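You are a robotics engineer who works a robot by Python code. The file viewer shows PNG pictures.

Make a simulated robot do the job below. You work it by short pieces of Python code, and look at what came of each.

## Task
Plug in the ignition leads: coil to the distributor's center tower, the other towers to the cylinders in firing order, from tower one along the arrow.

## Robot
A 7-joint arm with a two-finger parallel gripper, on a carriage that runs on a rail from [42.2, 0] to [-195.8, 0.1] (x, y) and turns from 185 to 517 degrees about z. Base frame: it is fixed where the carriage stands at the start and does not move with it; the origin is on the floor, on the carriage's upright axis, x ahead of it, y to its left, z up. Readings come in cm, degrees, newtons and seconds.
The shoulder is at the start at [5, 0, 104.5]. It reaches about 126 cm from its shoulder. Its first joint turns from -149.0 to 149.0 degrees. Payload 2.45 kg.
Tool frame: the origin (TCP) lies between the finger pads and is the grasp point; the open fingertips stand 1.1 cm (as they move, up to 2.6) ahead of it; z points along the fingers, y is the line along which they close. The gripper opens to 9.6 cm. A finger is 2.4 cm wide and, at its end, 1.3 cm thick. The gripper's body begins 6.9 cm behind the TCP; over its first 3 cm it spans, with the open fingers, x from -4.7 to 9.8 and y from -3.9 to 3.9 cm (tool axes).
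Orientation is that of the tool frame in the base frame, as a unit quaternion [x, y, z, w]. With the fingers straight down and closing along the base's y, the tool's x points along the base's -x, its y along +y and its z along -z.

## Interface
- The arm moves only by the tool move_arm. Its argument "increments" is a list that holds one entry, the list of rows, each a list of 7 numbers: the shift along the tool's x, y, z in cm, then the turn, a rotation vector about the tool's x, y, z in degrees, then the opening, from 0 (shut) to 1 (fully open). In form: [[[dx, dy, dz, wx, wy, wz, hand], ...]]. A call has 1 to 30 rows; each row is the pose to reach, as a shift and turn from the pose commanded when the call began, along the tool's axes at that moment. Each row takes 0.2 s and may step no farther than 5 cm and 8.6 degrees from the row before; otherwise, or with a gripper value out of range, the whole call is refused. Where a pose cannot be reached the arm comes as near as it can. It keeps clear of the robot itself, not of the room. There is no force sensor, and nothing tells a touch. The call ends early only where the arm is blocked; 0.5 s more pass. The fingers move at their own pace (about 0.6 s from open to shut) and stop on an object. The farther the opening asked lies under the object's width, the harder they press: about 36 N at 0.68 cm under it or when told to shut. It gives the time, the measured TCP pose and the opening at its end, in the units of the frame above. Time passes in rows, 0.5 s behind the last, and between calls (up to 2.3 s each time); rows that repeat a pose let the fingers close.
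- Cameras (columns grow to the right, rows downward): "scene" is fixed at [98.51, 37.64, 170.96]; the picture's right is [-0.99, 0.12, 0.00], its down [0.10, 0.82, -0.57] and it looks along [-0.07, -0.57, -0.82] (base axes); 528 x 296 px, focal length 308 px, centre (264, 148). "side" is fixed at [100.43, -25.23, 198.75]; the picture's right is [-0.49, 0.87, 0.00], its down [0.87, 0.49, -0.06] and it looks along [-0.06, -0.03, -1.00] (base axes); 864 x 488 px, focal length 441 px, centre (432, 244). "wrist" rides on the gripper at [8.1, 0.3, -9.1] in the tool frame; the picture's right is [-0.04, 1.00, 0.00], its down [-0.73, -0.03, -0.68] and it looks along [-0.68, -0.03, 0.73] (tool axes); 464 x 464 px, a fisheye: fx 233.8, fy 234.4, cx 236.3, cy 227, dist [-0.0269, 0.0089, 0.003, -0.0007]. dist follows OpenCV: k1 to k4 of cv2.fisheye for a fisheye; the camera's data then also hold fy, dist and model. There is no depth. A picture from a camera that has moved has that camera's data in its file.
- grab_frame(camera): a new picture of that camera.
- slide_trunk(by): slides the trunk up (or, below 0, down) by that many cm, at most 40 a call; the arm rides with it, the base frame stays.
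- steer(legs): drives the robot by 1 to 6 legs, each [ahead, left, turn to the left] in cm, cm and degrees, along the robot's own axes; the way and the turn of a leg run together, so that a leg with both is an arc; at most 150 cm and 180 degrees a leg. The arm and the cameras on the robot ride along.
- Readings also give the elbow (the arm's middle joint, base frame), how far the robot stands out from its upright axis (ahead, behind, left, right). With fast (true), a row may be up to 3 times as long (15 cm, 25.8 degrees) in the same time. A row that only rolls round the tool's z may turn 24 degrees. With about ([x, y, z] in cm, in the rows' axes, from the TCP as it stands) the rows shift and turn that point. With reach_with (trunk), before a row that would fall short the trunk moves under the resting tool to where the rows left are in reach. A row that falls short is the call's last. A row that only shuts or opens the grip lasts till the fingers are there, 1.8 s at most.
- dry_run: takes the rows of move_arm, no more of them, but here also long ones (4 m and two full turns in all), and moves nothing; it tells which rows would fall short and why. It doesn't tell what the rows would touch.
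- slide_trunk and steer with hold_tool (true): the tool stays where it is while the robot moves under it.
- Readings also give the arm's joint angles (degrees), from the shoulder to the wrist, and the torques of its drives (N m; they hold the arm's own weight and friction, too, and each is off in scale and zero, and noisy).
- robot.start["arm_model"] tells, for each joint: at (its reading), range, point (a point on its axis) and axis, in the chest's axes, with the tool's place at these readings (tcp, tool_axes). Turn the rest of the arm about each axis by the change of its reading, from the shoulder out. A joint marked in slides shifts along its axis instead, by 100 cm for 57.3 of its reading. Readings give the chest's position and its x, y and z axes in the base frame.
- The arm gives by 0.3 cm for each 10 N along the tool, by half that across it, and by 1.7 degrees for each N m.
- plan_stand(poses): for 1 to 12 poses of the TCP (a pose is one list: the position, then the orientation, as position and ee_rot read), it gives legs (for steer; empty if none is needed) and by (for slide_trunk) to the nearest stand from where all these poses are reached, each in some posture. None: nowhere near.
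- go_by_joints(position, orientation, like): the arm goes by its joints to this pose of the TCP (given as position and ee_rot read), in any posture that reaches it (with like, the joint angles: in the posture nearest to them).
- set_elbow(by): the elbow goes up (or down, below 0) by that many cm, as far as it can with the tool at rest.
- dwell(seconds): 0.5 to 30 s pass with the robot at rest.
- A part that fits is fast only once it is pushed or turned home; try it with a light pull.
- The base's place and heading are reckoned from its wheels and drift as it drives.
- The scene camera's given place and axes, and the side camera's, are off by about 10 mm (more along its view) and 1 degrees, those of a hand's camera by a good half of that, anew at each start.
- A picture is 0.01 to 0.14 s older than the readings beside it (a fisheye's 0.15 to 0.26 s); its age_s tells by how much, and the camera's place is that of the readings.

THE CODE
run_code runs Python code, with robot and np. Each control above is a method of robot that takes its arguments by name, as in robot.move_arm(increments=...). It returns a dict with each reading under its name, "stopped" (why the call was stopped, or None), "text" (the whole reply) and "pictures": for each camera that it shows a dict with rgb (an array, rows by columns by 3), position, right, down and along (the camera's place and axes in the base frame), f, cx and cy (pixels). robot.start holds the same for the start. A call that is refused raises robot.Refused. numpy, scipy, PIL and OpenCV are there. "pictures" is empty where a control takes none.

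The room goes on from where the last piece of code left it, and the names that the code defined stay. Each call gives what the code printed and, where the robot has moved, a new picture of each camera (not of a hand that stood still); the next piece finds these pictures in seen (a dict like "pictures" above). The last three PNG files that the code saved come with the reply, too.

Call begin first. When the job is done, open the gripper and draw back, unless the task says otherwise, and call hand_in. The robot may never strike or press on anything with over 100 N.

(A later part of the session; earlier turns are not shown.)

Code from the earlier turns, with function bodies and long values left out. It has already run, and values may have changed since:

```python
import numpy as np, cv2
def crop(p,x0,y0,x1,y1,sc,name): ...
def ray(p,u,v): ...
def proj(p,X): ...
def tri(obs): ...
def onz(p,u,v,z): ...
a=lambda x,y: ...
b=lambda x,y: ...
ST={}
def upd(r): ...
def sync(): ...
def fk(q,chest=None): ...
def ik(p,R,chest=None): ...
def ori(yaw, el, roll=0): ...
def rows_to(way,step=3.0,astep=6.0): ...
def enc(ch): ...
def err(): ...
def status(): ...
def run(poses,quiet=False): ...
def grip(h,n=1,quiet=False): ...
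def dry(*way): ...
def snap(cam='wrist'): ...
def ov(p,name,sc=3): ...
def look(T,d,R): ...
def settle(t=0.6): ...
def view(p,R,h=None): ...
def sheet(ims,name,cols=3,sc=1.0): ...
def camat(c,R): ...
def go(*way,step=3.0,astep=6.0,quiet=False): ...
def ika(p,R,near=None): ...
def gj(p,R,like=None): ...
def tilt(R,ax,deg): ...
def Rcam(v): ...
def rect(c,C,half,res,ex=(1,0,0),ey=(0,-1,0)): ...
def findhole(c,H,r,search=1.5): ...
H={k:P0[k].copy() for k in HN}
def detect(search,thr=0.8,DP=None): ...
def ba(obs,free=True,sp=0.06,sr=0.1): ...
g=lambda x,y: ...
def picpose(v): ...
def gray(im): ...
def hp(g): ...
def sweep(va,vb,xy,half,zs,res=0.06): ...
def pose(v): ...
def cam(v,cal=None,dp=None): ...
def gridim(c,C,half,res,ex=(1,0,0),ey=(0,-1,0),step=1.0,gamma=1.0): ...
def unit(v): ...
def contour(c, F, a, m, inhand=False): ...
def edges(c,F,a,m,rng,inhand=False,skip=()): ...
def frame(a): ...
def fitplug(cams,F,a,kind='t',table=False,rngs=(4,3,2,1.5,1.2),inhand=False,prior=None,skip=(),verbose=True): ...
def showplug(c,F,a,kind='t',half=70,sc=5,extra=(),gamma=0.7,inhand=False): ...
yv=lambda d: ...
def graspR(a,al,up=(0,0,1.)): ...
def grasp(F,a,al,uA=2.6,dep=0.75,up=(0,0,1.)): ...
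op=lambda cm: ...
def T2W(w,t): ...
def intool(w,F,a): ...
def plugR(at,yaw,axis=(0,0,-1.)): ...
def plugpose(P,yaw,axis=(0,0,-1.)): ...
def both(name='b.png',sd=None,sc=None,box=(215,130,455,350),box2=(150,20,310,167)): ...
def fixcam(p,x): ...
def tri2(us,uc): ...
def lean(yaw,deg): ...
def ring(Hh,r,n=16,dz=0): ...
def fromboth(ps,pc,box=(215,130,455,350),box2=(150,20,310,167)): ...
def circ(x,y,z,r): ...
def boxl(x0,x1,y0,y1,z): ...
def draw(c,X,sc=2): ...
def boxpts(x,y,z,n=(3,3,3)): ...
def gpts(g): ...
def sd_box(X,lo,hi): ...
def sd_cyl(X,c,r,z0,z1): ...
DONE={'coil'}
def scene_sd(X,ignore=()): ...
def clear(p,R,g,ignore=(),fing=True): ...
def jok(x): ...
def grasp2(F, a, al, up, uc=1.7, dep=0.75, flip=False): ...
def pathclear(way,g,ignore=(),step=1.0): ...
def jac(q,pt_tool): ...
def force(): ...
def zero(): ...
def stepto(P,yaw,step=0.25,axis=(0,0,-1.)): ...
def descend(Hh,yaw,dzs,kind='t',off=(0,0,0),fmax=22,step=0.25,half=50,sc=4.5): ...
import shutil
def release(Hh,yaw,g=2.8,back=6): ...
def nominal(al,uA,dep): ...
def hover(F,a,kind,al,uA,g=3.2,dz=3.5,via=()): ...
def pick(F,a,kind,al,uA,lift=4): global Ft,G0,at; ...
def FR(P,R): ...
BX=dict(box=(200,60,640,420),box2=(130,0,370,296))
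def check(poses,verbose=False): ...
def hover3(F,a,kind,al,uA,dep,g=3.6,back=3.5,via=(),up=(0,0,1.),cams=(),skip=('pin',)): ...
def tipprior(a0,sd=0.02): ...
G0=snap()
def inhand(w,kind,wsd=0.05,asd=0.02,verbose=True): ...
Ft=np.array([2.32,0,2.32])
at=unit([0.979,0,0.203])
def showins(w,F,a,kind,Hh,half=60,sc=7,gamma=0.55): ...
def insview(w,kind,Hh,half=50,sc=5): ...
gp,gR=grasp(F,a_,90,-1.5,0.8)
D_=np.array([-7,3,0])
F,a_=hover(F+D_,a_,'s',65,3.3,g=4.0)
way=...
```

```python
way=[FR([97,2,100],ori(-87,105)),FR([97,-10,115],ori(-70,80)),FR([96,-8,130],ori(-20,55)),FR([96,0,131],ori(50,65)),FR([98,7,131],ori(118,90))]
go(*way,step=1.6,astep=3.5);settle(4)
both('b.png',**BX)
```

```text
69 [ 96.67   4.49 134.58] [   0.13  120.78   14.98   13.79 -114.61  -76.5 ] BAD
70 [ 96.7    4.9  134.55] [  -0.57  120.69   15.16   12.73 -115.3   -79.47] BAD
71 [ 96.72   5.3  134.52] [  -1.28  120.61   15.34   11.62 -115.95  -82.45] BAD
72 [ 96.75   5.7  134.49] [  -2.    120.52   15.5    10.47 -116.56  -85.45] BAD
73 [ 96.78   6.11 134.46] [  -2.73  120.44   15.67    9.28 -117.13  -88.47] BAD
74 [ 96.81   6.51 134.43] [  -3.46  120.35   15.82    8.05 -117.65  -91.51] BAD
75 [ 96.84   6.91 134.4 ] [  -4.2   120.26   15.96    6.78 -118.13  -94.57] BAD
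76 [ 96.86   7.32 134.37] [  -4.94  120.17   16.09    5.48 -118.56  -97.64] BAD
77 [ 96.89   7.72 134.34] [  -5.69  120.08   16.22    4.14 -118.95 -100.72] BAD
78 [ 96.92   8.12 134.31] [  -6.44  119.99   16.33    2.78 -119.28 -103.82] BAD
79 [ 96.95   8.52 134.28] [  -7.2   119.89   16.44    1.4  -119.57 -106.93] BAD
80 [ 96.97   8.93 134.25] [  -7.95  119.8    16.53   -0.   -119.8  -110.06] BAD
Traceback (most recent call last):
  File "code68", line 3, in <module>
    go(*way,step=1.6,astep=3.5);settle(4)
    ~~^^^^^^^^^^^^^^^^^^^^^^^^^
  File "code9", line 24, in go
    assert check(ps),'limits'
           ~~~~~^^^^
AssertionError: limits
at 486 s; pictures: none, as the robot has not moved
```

```python
way=[FR([97,2,100],ori(-87,105)),FR([97,-6,113],ori(-70,80)),FR([96,-6,117],ori(-20,60)),FR([96,-4,117],ori(50,65)),FR([96,-2,117],ori(125,80)),FR([96,-2,117],ori(125,115)),FR([97,0,131],ori(125,115)),FR([98,7,131],ori(125,115))]
print(pathclear(way,2.1))
go(*way,step=1.6,astep=3.5);settle(4)
both('b.png',**BX)
```

```text
((4.95, 'table', 0), 0, 117)
77 [ 95.21  -0.96 120.61] [   4.23  109.75   12.89   10.89 -114.74 -118.4 ] BAD
78 [ 95.15  -0.83 120.6 ] [   3.77  109.74   12.97    9.81 -115.25 -121.66] BAD
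79 [ 95.09  -0.7  120.58] [   3.3   109.73   13.03    8.7  -115.71 -124.94] BAD
Traceback (most recent call last):
  File "code69", line 4, in <module>
    go(*way,step=1.6,astep=3.5);settle(4)
    ~~^^^^^^^^^^^^^^^^^^^^^^^^^
  File "code9", line 24, in go
    assert check(ps),'limits'
           ~~~~~^^^^
AssertionError: limits
at 486 s; pictures: none, as the robot has not moved
```

```python
way=[FR([97,2,100],ori(-87,105)),FR([97,-6,113],ori(-70,80)),FR([96,-6,116],ori(-20,60)),FR([96,-4,116],ori(50,65)),FR([96,-2,116],ori(90,85)),FR([96,-2,116],ori(125,115)),FR([97,0,131],ori(125,115)),FR([98,7,131],ori(125,115))]
go(*way,step=1.6,astep=3.5);settle(4)
both('b.png',**BX)
```

```text
p [ 96.     9.67 133.  ] err [-0.08 -0.08 -0.03] [-0.29 -0.13 -0.19] gap 2.06 q [ -16.5  119.2    6.7    6.7  -25.4 -109.  -118.9] chest [ 27.64  -0.06 118.71]
at 514 s; pictures: scene, wrist, side, b.png
```

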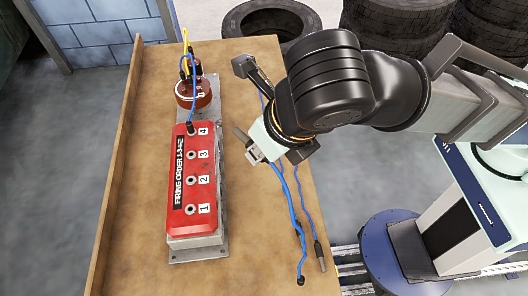

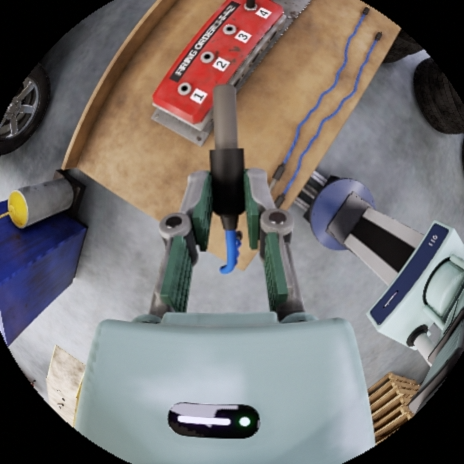

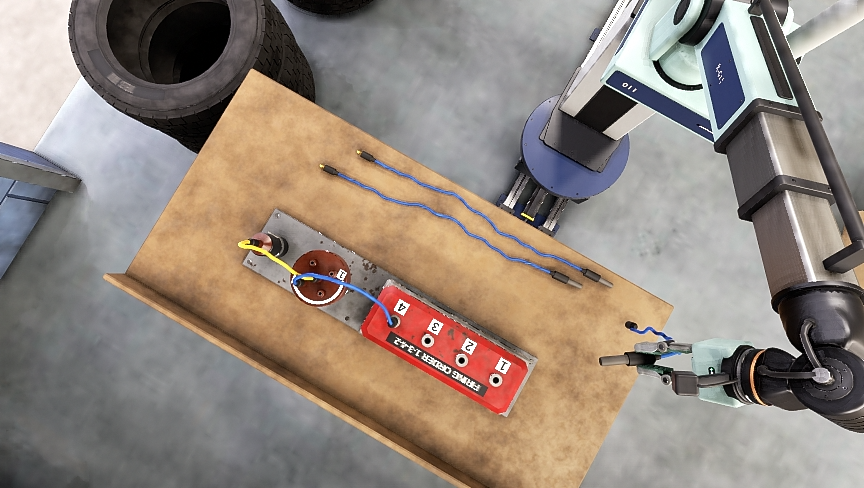

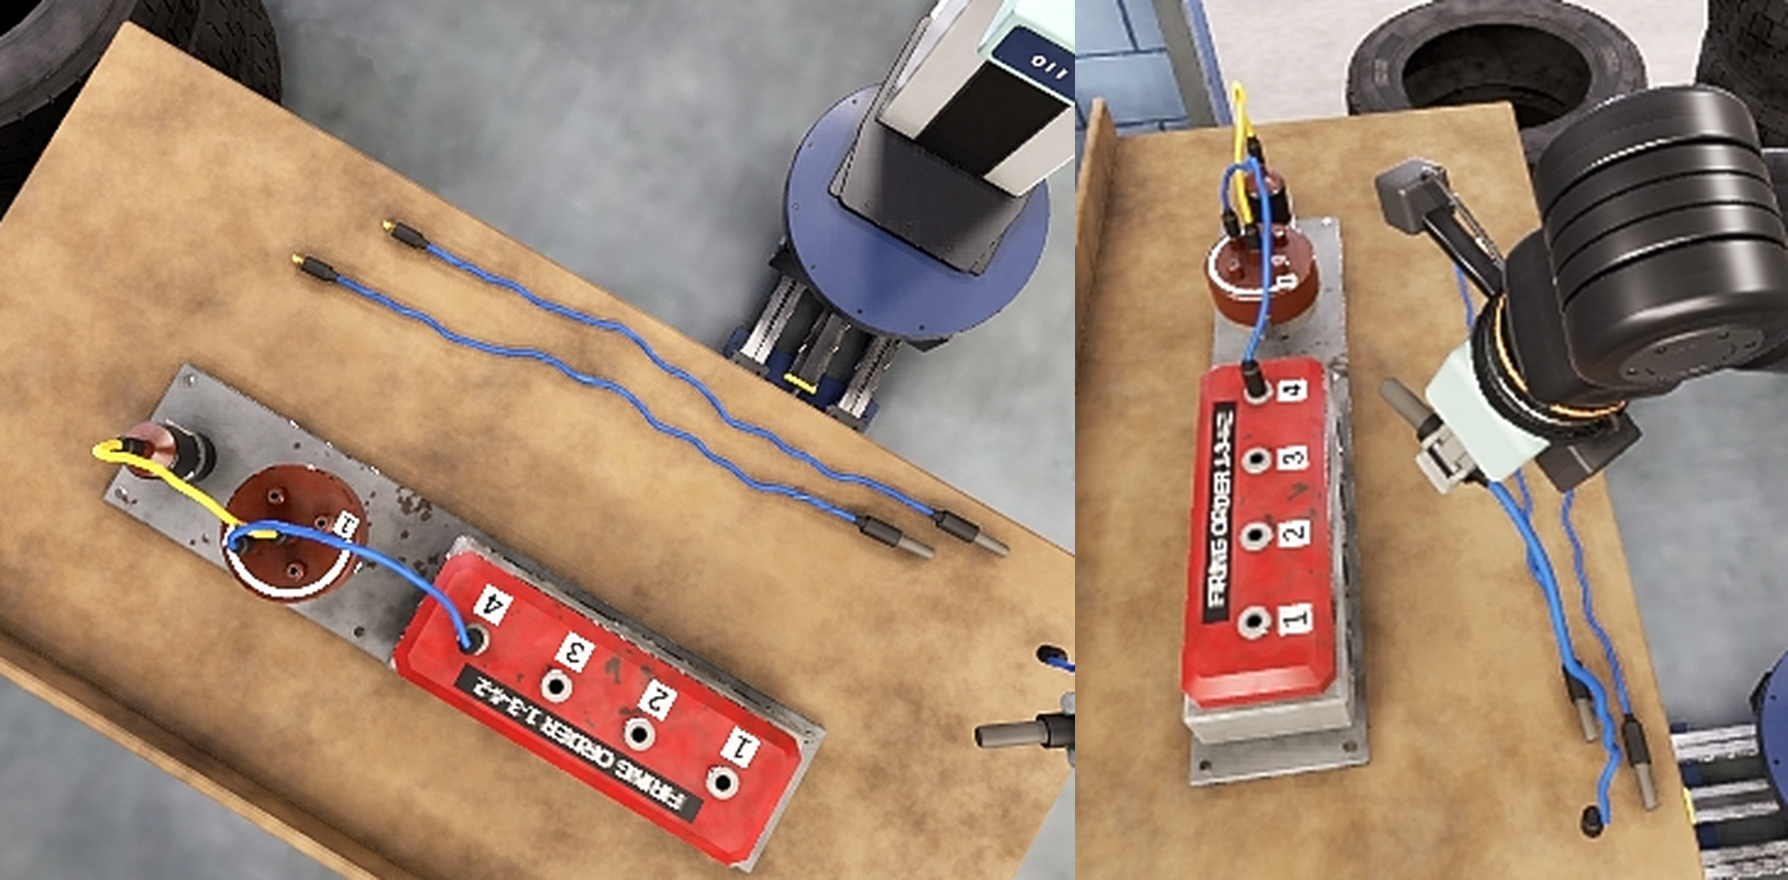

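```python
tail,e=tri2((631,325),(301,280));print(tail,e)
off=tail-np.array([98,7,131.]);zt=131-(tail[2]-3-82)
P1=np.array([96.5,9,0])-off*[1,1,0];P1[2]=131;print(P1,zt)
go(FR(P1,ori(125,115)),step=1.2,quiet=True);settle(3)
go(FR([P1[0],P1[1],zt-1],ori(125,115)),step=1,quiet=True);settle(1)
way=[FR([P1[0]+3,P1[1]-4,zt-7],ori(125,115)),FR([111,-10,112],ori(110,95))]
print(pathclear(way,2.1));go(*way,step=1,astep=3);settle(2)
both('b.png',**BX)
```

```text
[88.8  21.44 94.45] [0.02, 0.02]
[105.7   -5.44 131.  ] 121.55416258302031
((17.05, 'c2', 0), 14, 15)
p [110.11  -7.7  115.16] err [-0.05 -0.01  0.11] [ 0.17 -0.15  0.15] gap 2.06 q [   4.4  103.1    9.5    9.5   -4.6 -100.9 -115.6] chest [ 27.63  -0.05 118.71]
at 534 s; pictures: scene, wrist, side, b.png
```

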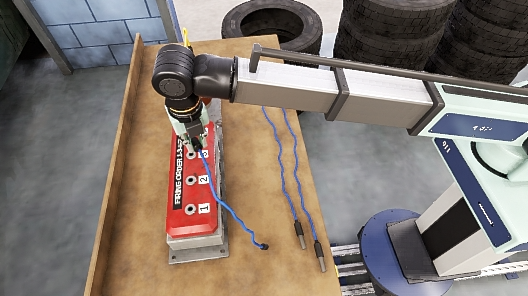

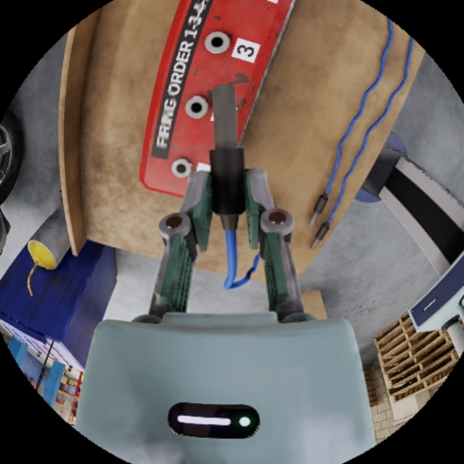

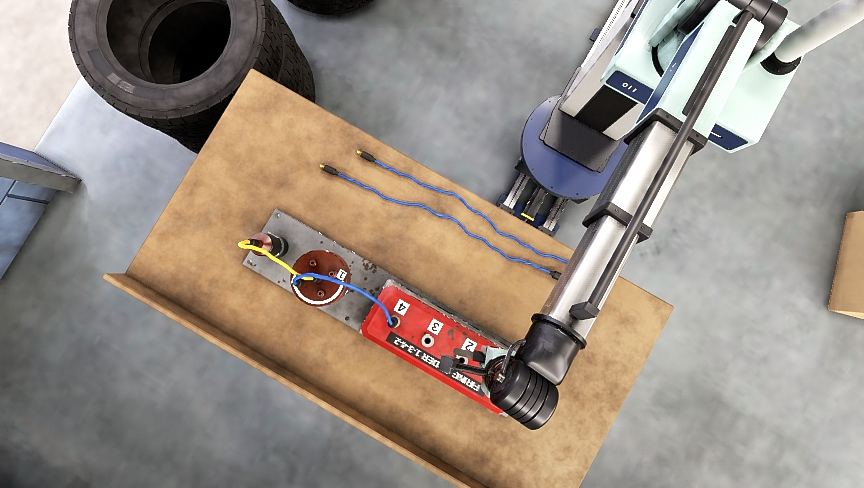

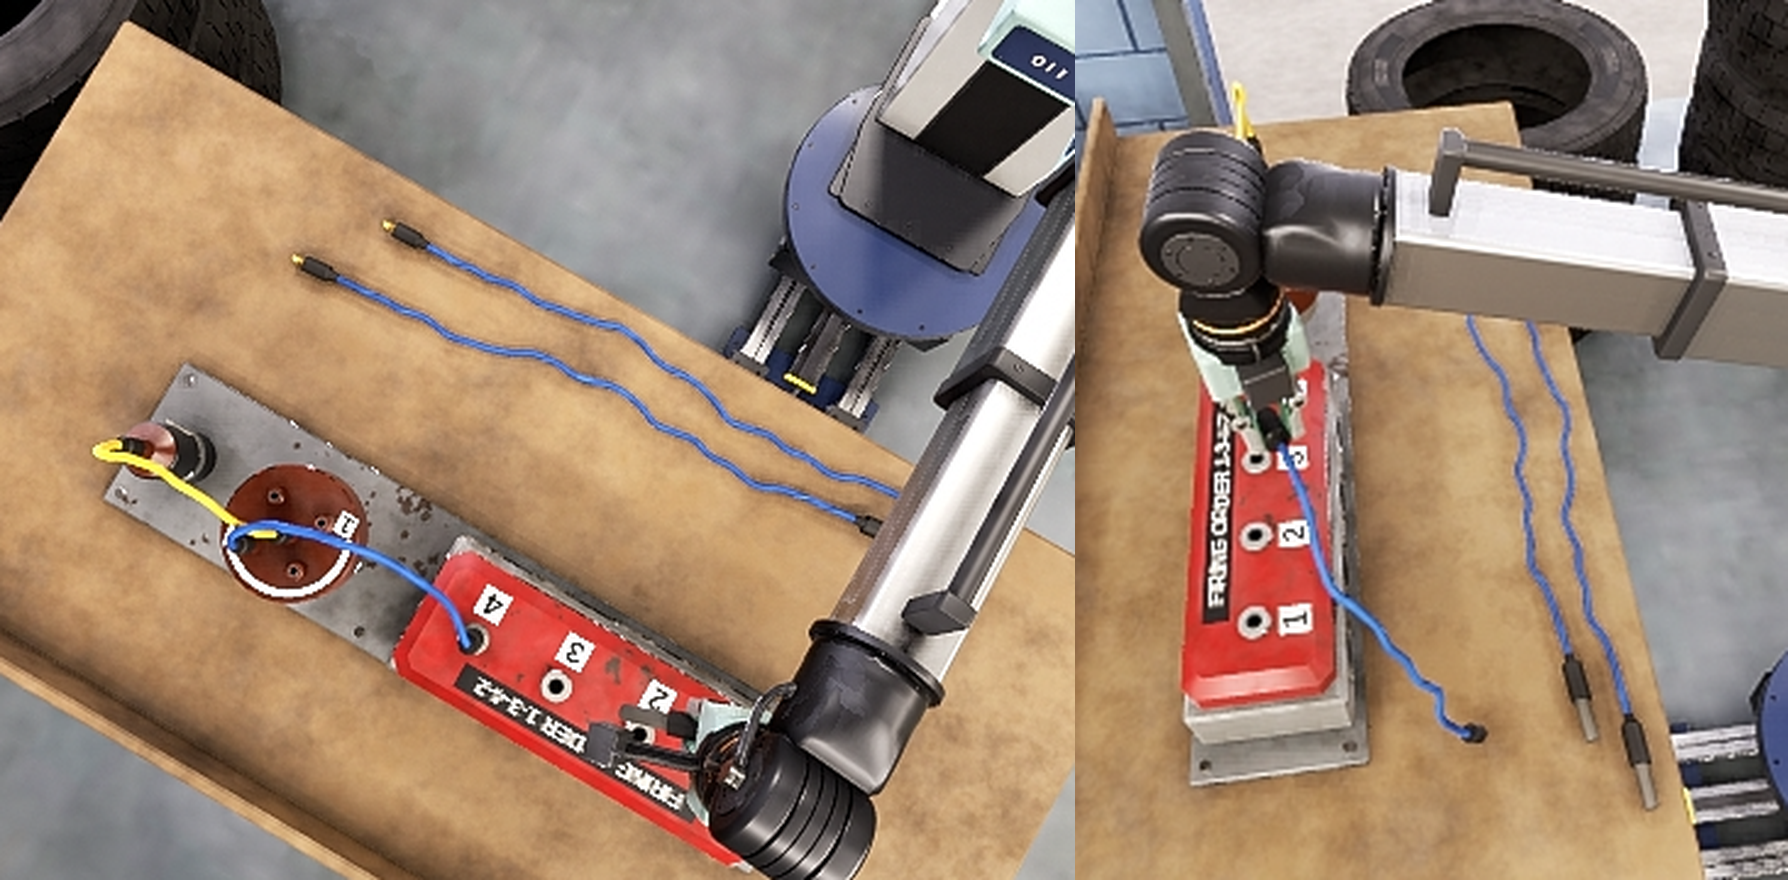

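```python
Hh=H['c3'].copy();YW=12
print(clear(*plugpose(Hh,YW),3.5,('c3',)))
way=[FR([111,-10,109],ori(70,65)),plugpose([112,-12,105],30),plugpose(Hh+[0,0,6.5],YW),plugpose(Hh+[0,0,4.8],YW)]
print(pathclear(way,2.0));assert pathclear(way,2.0)[0][0]>1
go(*way,step=1,astep=3);settle(2);w=snap()
F,a_=inhand(w,'s');print('tip',F+4*a_-Hh)
sheet([showins(w,F,a_,'s',Hh,half=125,sc=3.6)],'a.png',1);both('b.png',**BX)
```

```text
(2.12, 'cover', 0)
((5.57, 'c4P', 0), 35, 36)
p [113.27 -18.58 103.61] err [ 0.03 -0.1  -0.07] [-0.05  0.16  0.23] gap 2.06 q [ 20.2  84.9   5.7   5.7  53.8 -37.  -62.6] chest [ 27.64  -0.06 118.71]
F [115.12 -18.11 100.18] a [-0.044, -0.008, -0.999] yaw -169.6 pitch -87.4 {'boot': (18, -0.0), 'front': (6, -0.025), 'pinbase': (3, -0.006), 'tip': (5, 0.012)}
in tool [2.28 0.02 3.16] [0.924, 0.001, 0.383] was [2.18 0.   3.25] [0.906, 0.0, 0.422]
tip [-0.28 -0.08  0.65]
at 547 s; pictures: scene, wrist, side, a.png, b.png
```

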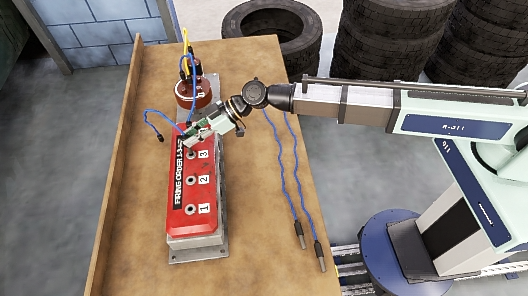

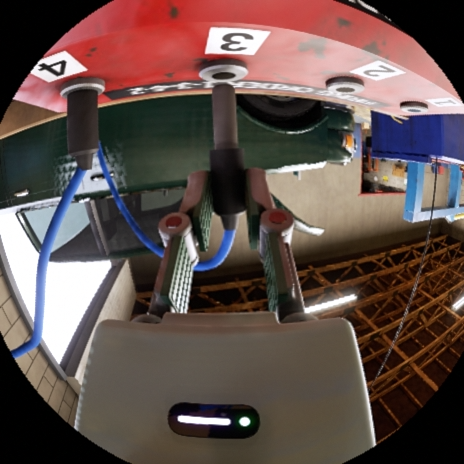

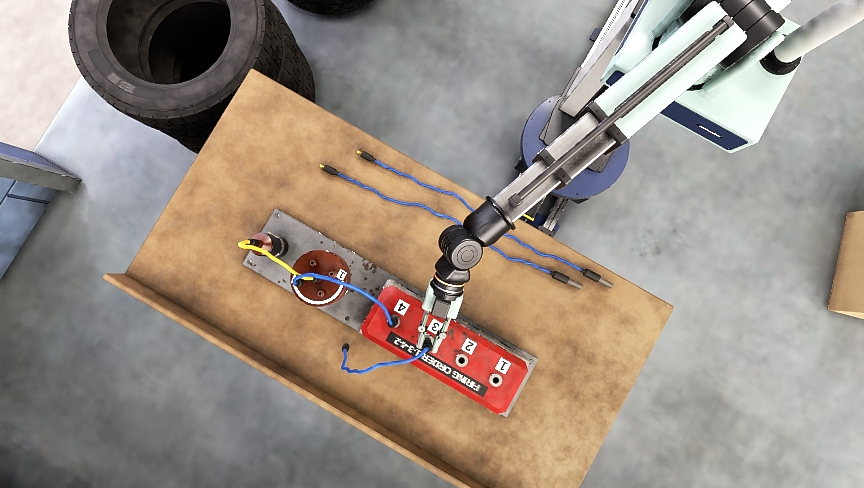

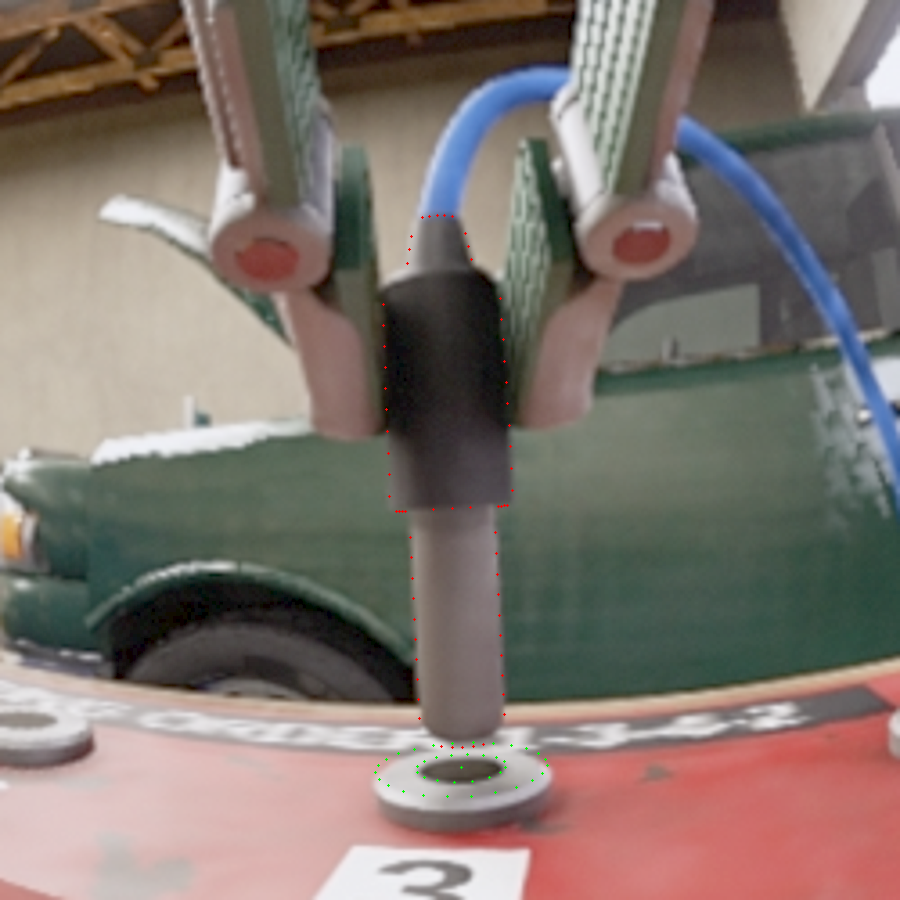

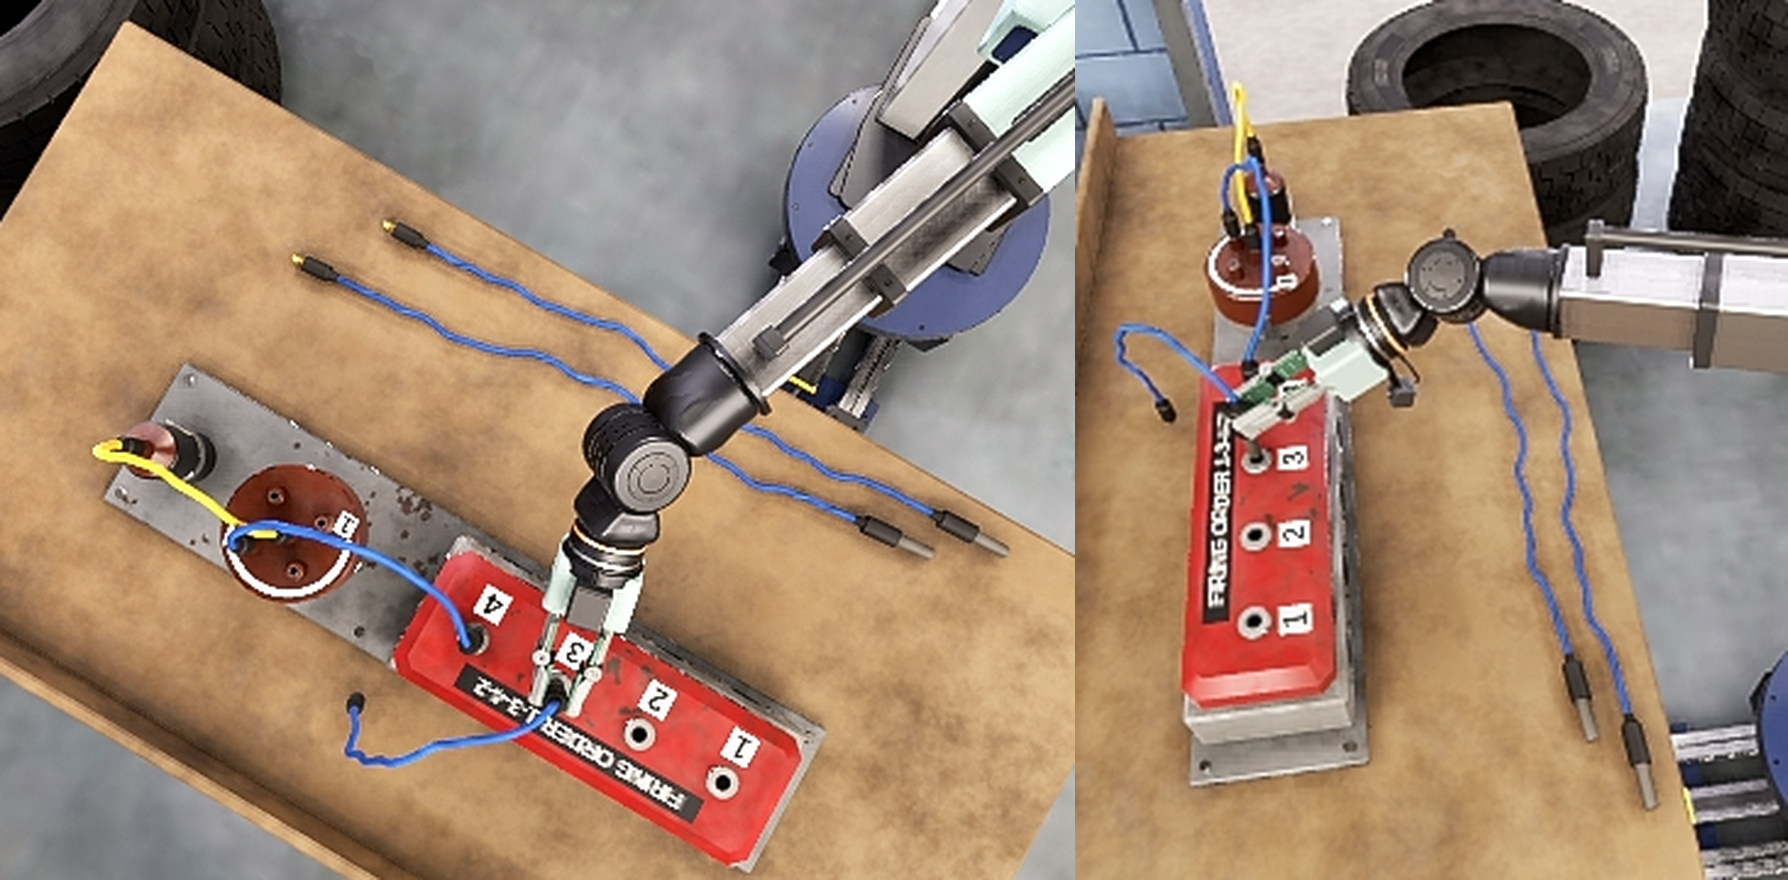

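```python
settle(4);w=snap()
print(tri2((345,346),(160,138)))
sheet([showins(w,T2W(w,Ft),w['pose'][1]@at,'s',Hh,half=105,sc=4.3)],'a.png',1)
F,a_=inhand(w,'s',0.03,0.01)
both('b.png',box=(260,240,480,440),box2=(110,70,260,220))
```

```text
(array([128.68, -34.79,  84.75]), [0.47, 0.47])
Traceback (most recent call last):
  File "code73", line 4, in <module>
    sheet([showins(w,T2W(w,Ft),w['pose'][1]@at,'s',Hh,half=105,sc=4.3)],'a.png',1)
                     ~~~^^^^^^
  File "code21", line 2, in T2W
    def T2W(w,t): p,R=w['pose'];return p+R@np.array(t,float)
                      ~^^^^^^^^
KeyError: 'pose'
at 551 s; pictures: scene, wrist, side
```

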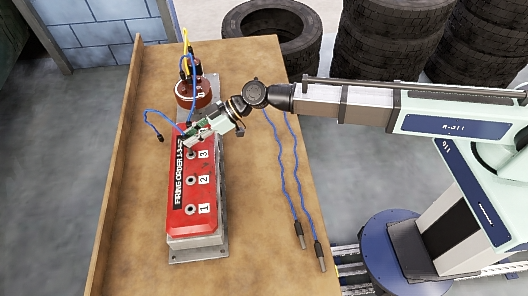

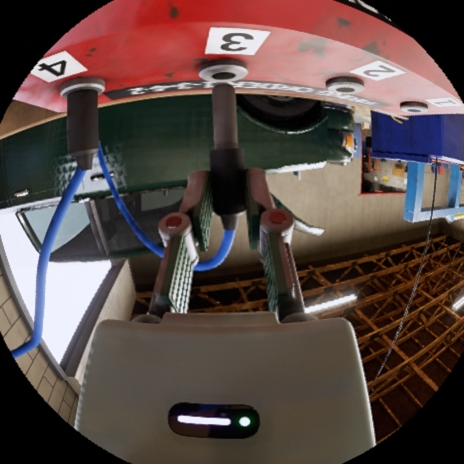

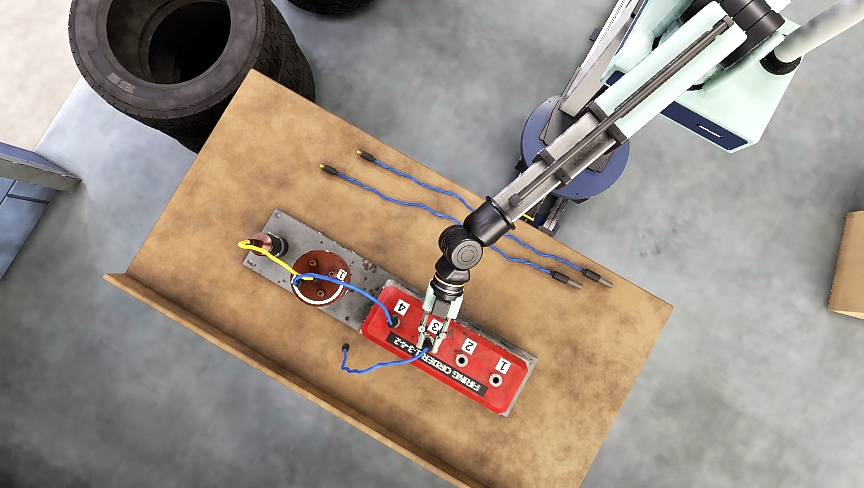

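```python
def T2W(w,t):
    if 'pose' not in w:w['pose']=pose(w)
    p,R=w['pose'];return p+R@np.array(t,float)
A_=showins(w,T2W(w,Ft),w['pose'][1]@at,'s',Hh,half=105,sc=4.3)
B_=showplug(cam(G0),T2W(G0,Ft),G0['pose'][1]@at,'s',half=105,sc=4.3,gamma=0.55)[::-1,::-1]
sheet([A_,B_],'a.png',2)
F,a_=inhand(w,'s',0.03,0.01)
```

```text
F [115.16 -18.1  100.17] a [-0.018, -0.003, -1.0] yaw -169.2 pitch -89.0 {'boot': (17, 0.0), 'front': (7, -0.035), 'tip': (5, 0.03)}
in tool [2.26 0.02 3.21] [0.913, -0.0, 0.408] was [2.18 0.   3.25] [0.906, 0.0, 0.422]
at 551 s; pictures: a.png
```

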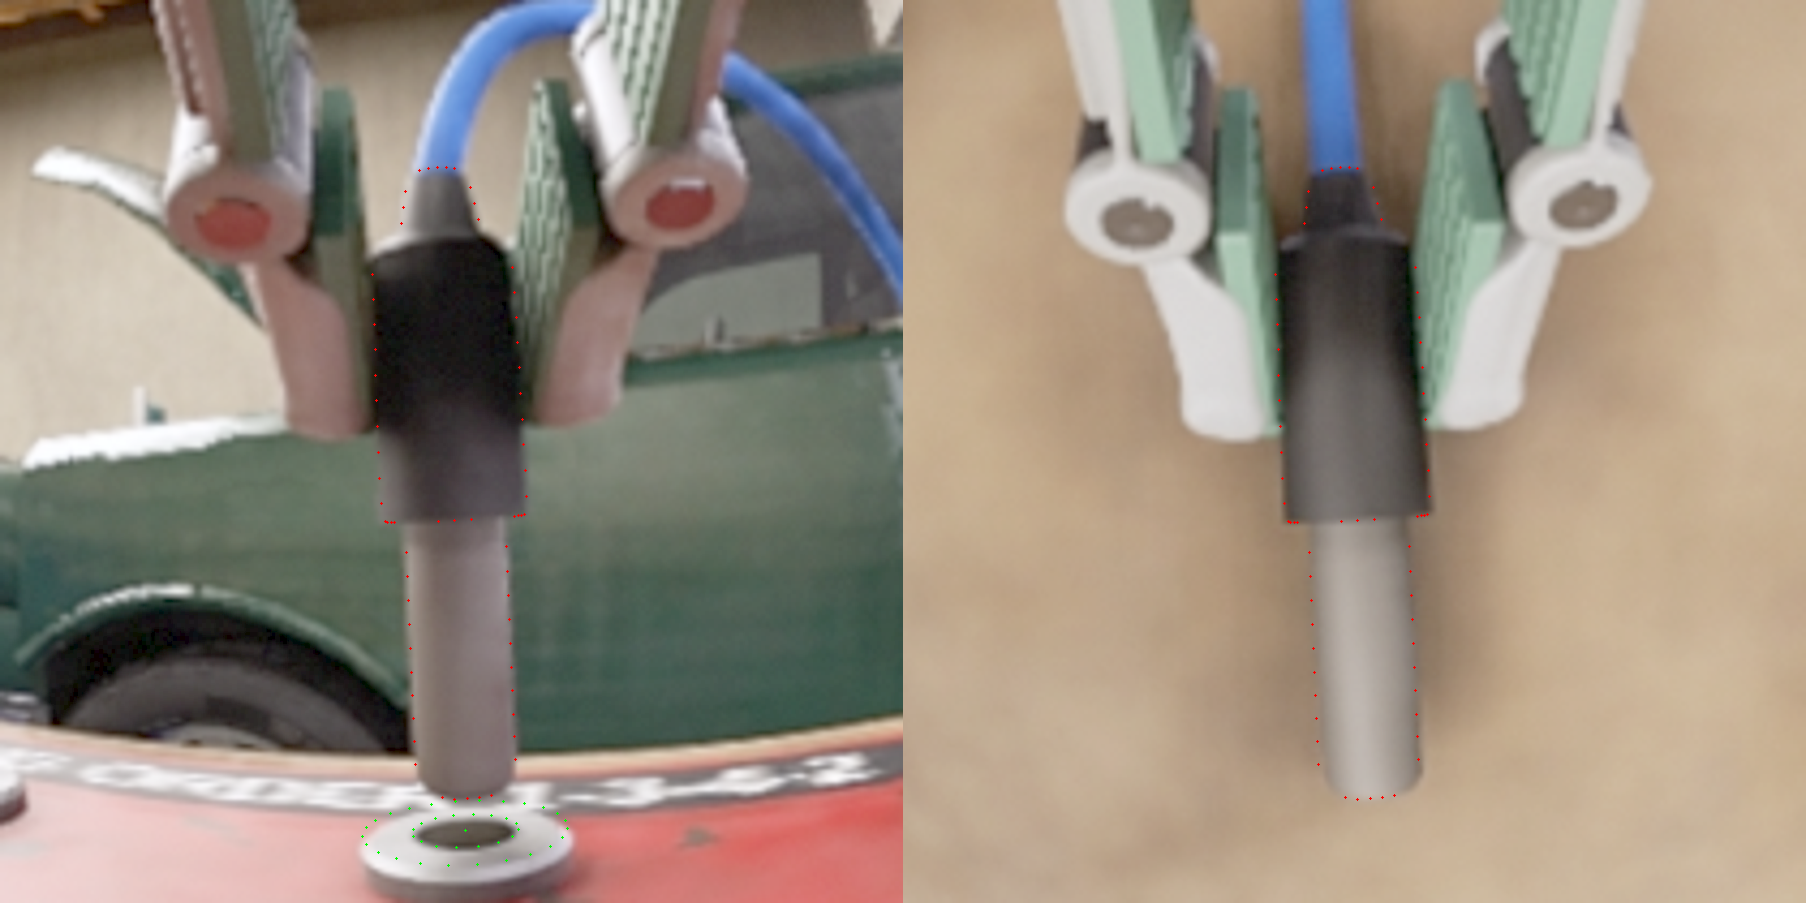

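```python
go(plugpose(Hh+[0,0,4.3],YW),step=0.3,quiet=True);settle();zero()
w=descend(Hh,YW,(3.8,3.3,2.7,2.0),'s',fmax=10);shutil.copy('a.png','b.png')
if np.linalg.norm(w['frc'])<10:
    w=descend(Hh,YW,(1.3,0.7,0.1,-0.4,-0.75,-1.0,-1.25),'s',fmax=26,step=0.2)
```

```text
cmd [115.22 -18.06  99.33] F-cmd [-0.04 -0.05 -0.05] force on tool [ 0.5  0.1 -0. ] rot [0.04 0.17 0.3 ] gap 2.06
cmd [115.22 -18.06  98.83] F-cmd [ 0.05  0.   -0.02] force on tool [ 3.4 -0.1  0.2] rot [ 0.05 -0.24  0.14] gap 2.06
cmd [115.22 -18.06  98.23] F-cmd [-0.03 -0.04  0.07] force on tool [3.8 2.1 0.4] rot [ 0.24 -0.16  0.25] gap 2.06
cmd [115.22 -18.06  97.53] F-cmd [ 0.04 -0.06  0.08] force on tool [2.5 0.9 3.1] rot [ 0.14 -0.17  0.19] gap 2.06
cmd [115.22 -18.06  96.83] F-cmd [0.02 0.02 0.23] force on tool [4.1 1.1 8.6] rot [ 0.25 -0.57  0.1 ] gap 2.06
cmd [115.22 -18.06  96.23] F-cmd [-0.   -0.08  0.44] force on tool [5.  1.1 9.9] rot [ 0.23 -0.74 -0.06] gap 2.06
cmd [115.22 -18.06  95.63] F-cmd [-0.05 -0.08  0.47] force on tool [4.9 0.8 9.6] rot [ 0.07 -0.75 -0.02] gap 2.06
cmd [115.22 -18.06  95.13] F-cmd [ 0.   -0.08  0.48] force on tool [5.5 0.9 9.7] rot [ 0.23 -0.74 -0.06] gap 2.06
cmd [115.22 -18.06  94.78] F-cmd [-0.03 -0.    0.68] force on tool [ 5.8  1.  14.4] rot [ 0.27 -0.83  0.09] gap 2.06
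cmd [115.22 -18.06  94.53] F-cmd [-0.08 -0.01  0.88] force on tool [ 8.   1.6 20.4] rot [ 0.31 -1.14  0.1 ] gap 2.06
cmd [115.22 -18.06  94.28] F-cmd [-0.02 -0.03  1.13] force on tool [ 9.3  2.9 27. ] rot [ 0.36 -1.39 -0.16] gap 2.06
force limit
at 575 s; pictures: scene, wrist, side, b.png, a.png
```

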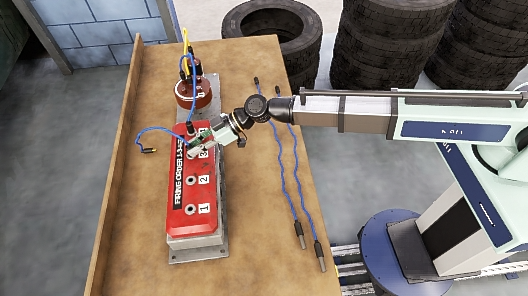

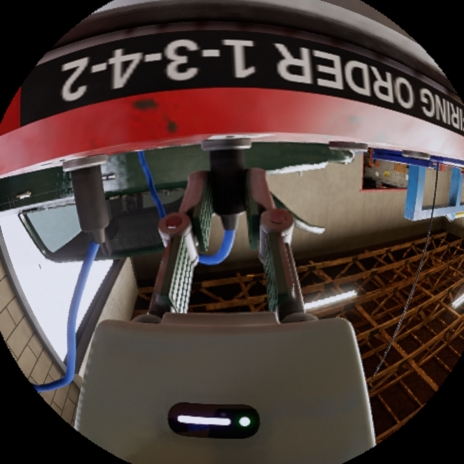

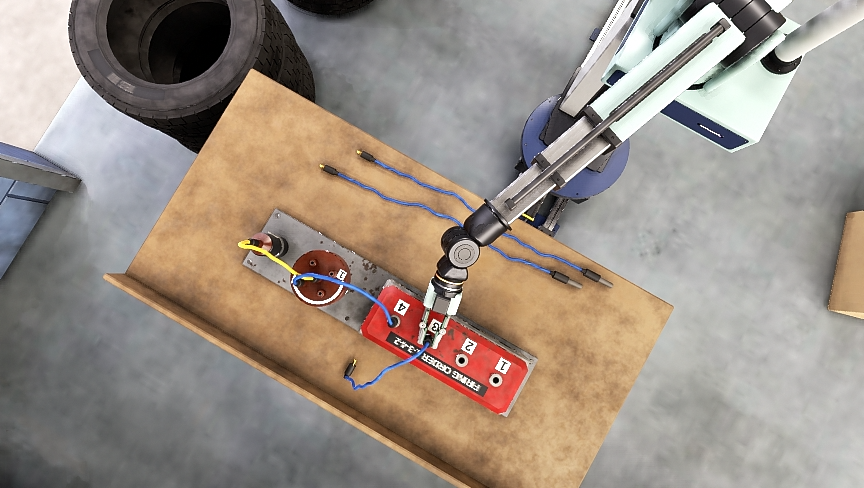

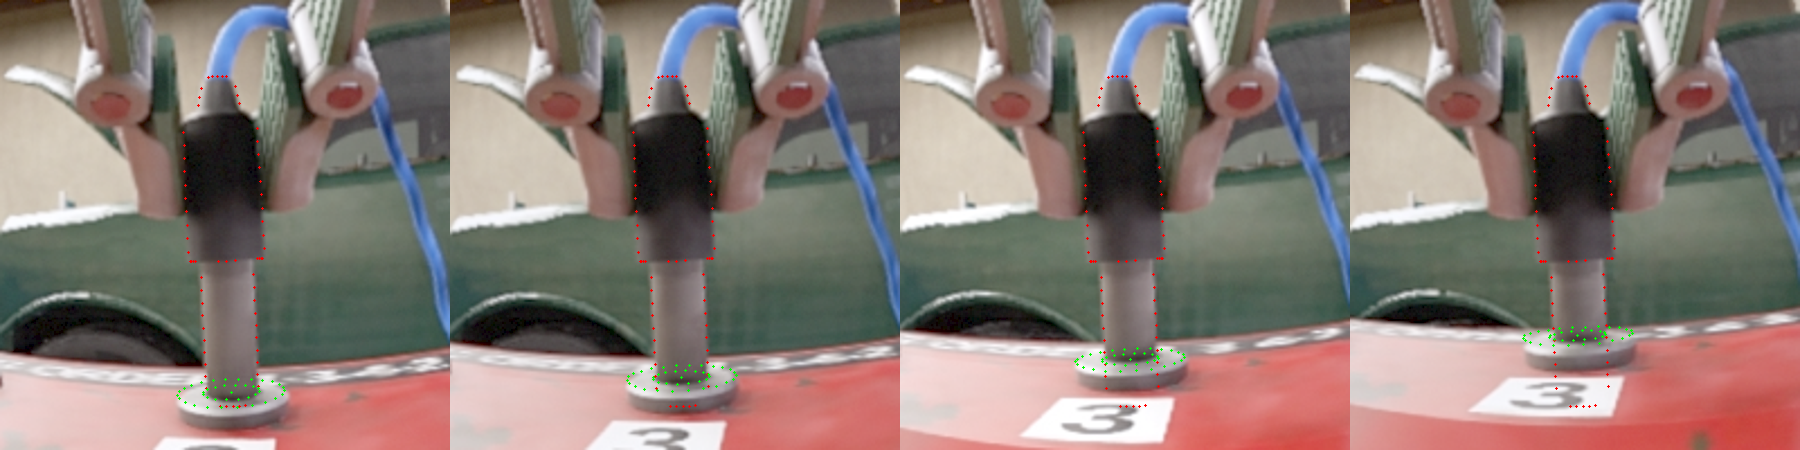

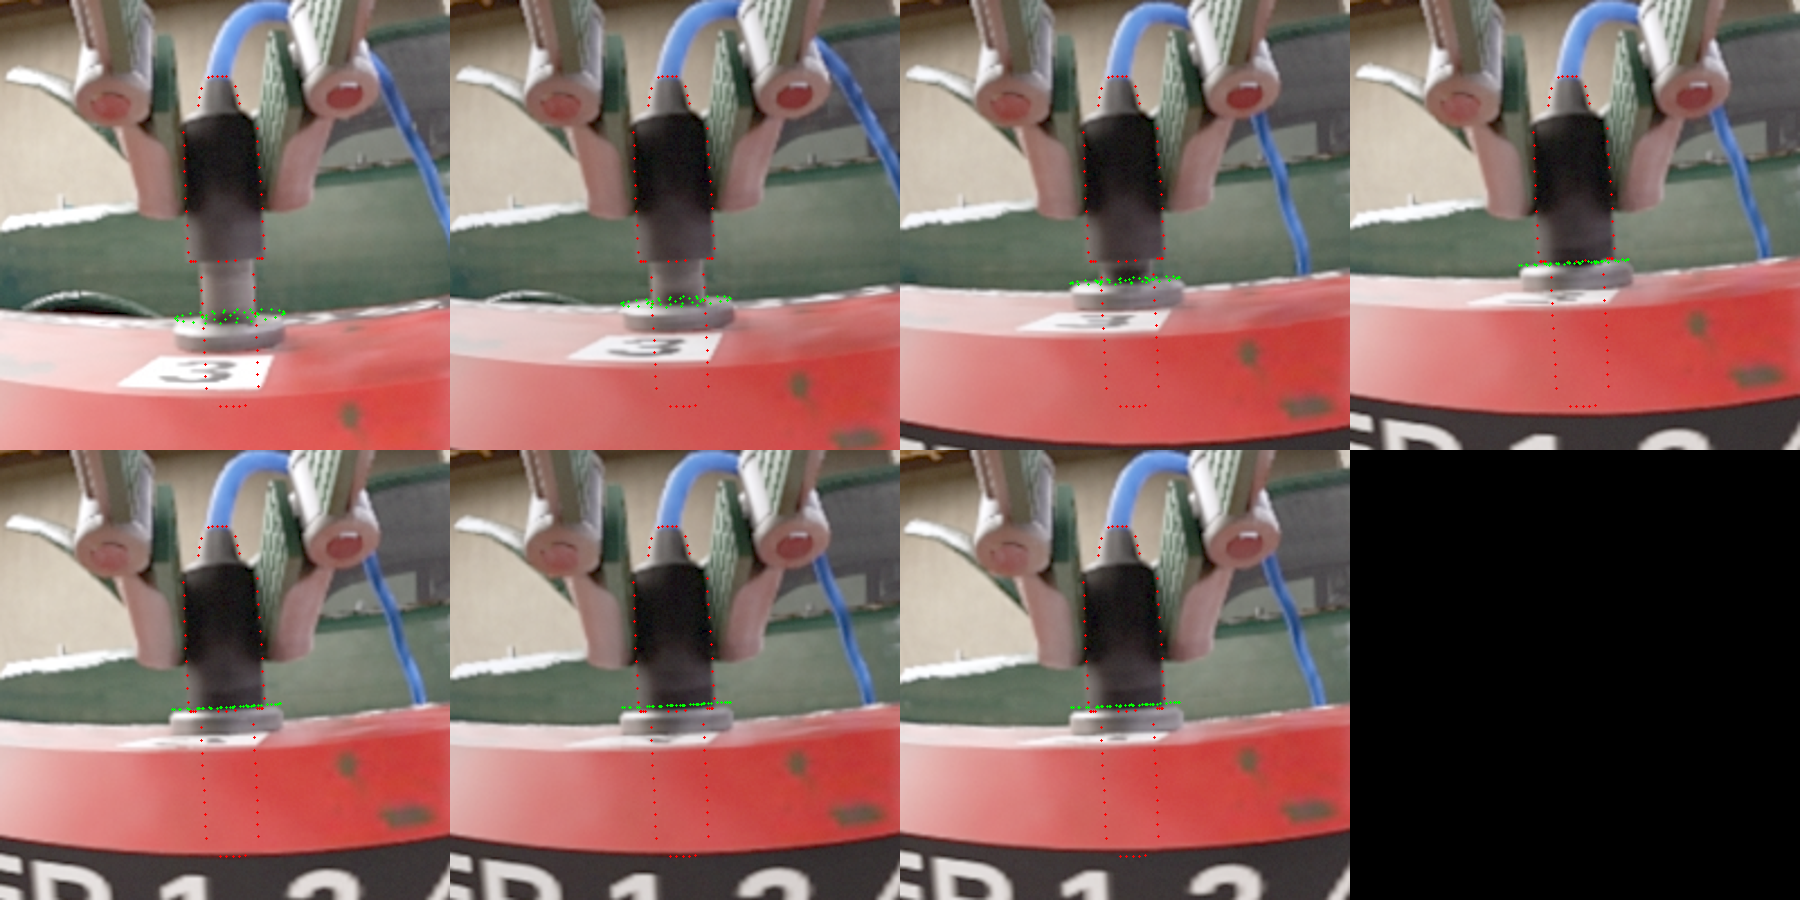

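```python
w=descend(Hh,YW,(-0.15,0.25),'s',fmax=30,step=0.2)
assert w['F'][2]-Hh[2]<0.1
w=release(Hh,YW,3.5,5);DONE.add('c3')
go((ST['cp']+[-2,2,10],None),([108,-8,116],ori(0,60)),quiet=True)
sd=snap('side');sc_=snap('scene');B2=dict(box=(280,280,460,440),box2=(110,90,230,200));both('b.png',sd,sc_,**B2)
```

```text
cmd [115.22 -18.06  95.38] F-cmd [-0.01  0.04  0.06] force on tool [4.3 0.3 2.6] rot [ 0.12 -0.33  0.04] gap 2.06
cmd [115.22 -18.06  95.78] F-cmd [-0.03 -0.08 -0.31] force on tool [ 0.7 -0.3 -6.9] rot [-0.05  0.38 -0.03] gap 2.06
at 586 s; pictures: scene, wrist, side, a.png, b.png
```

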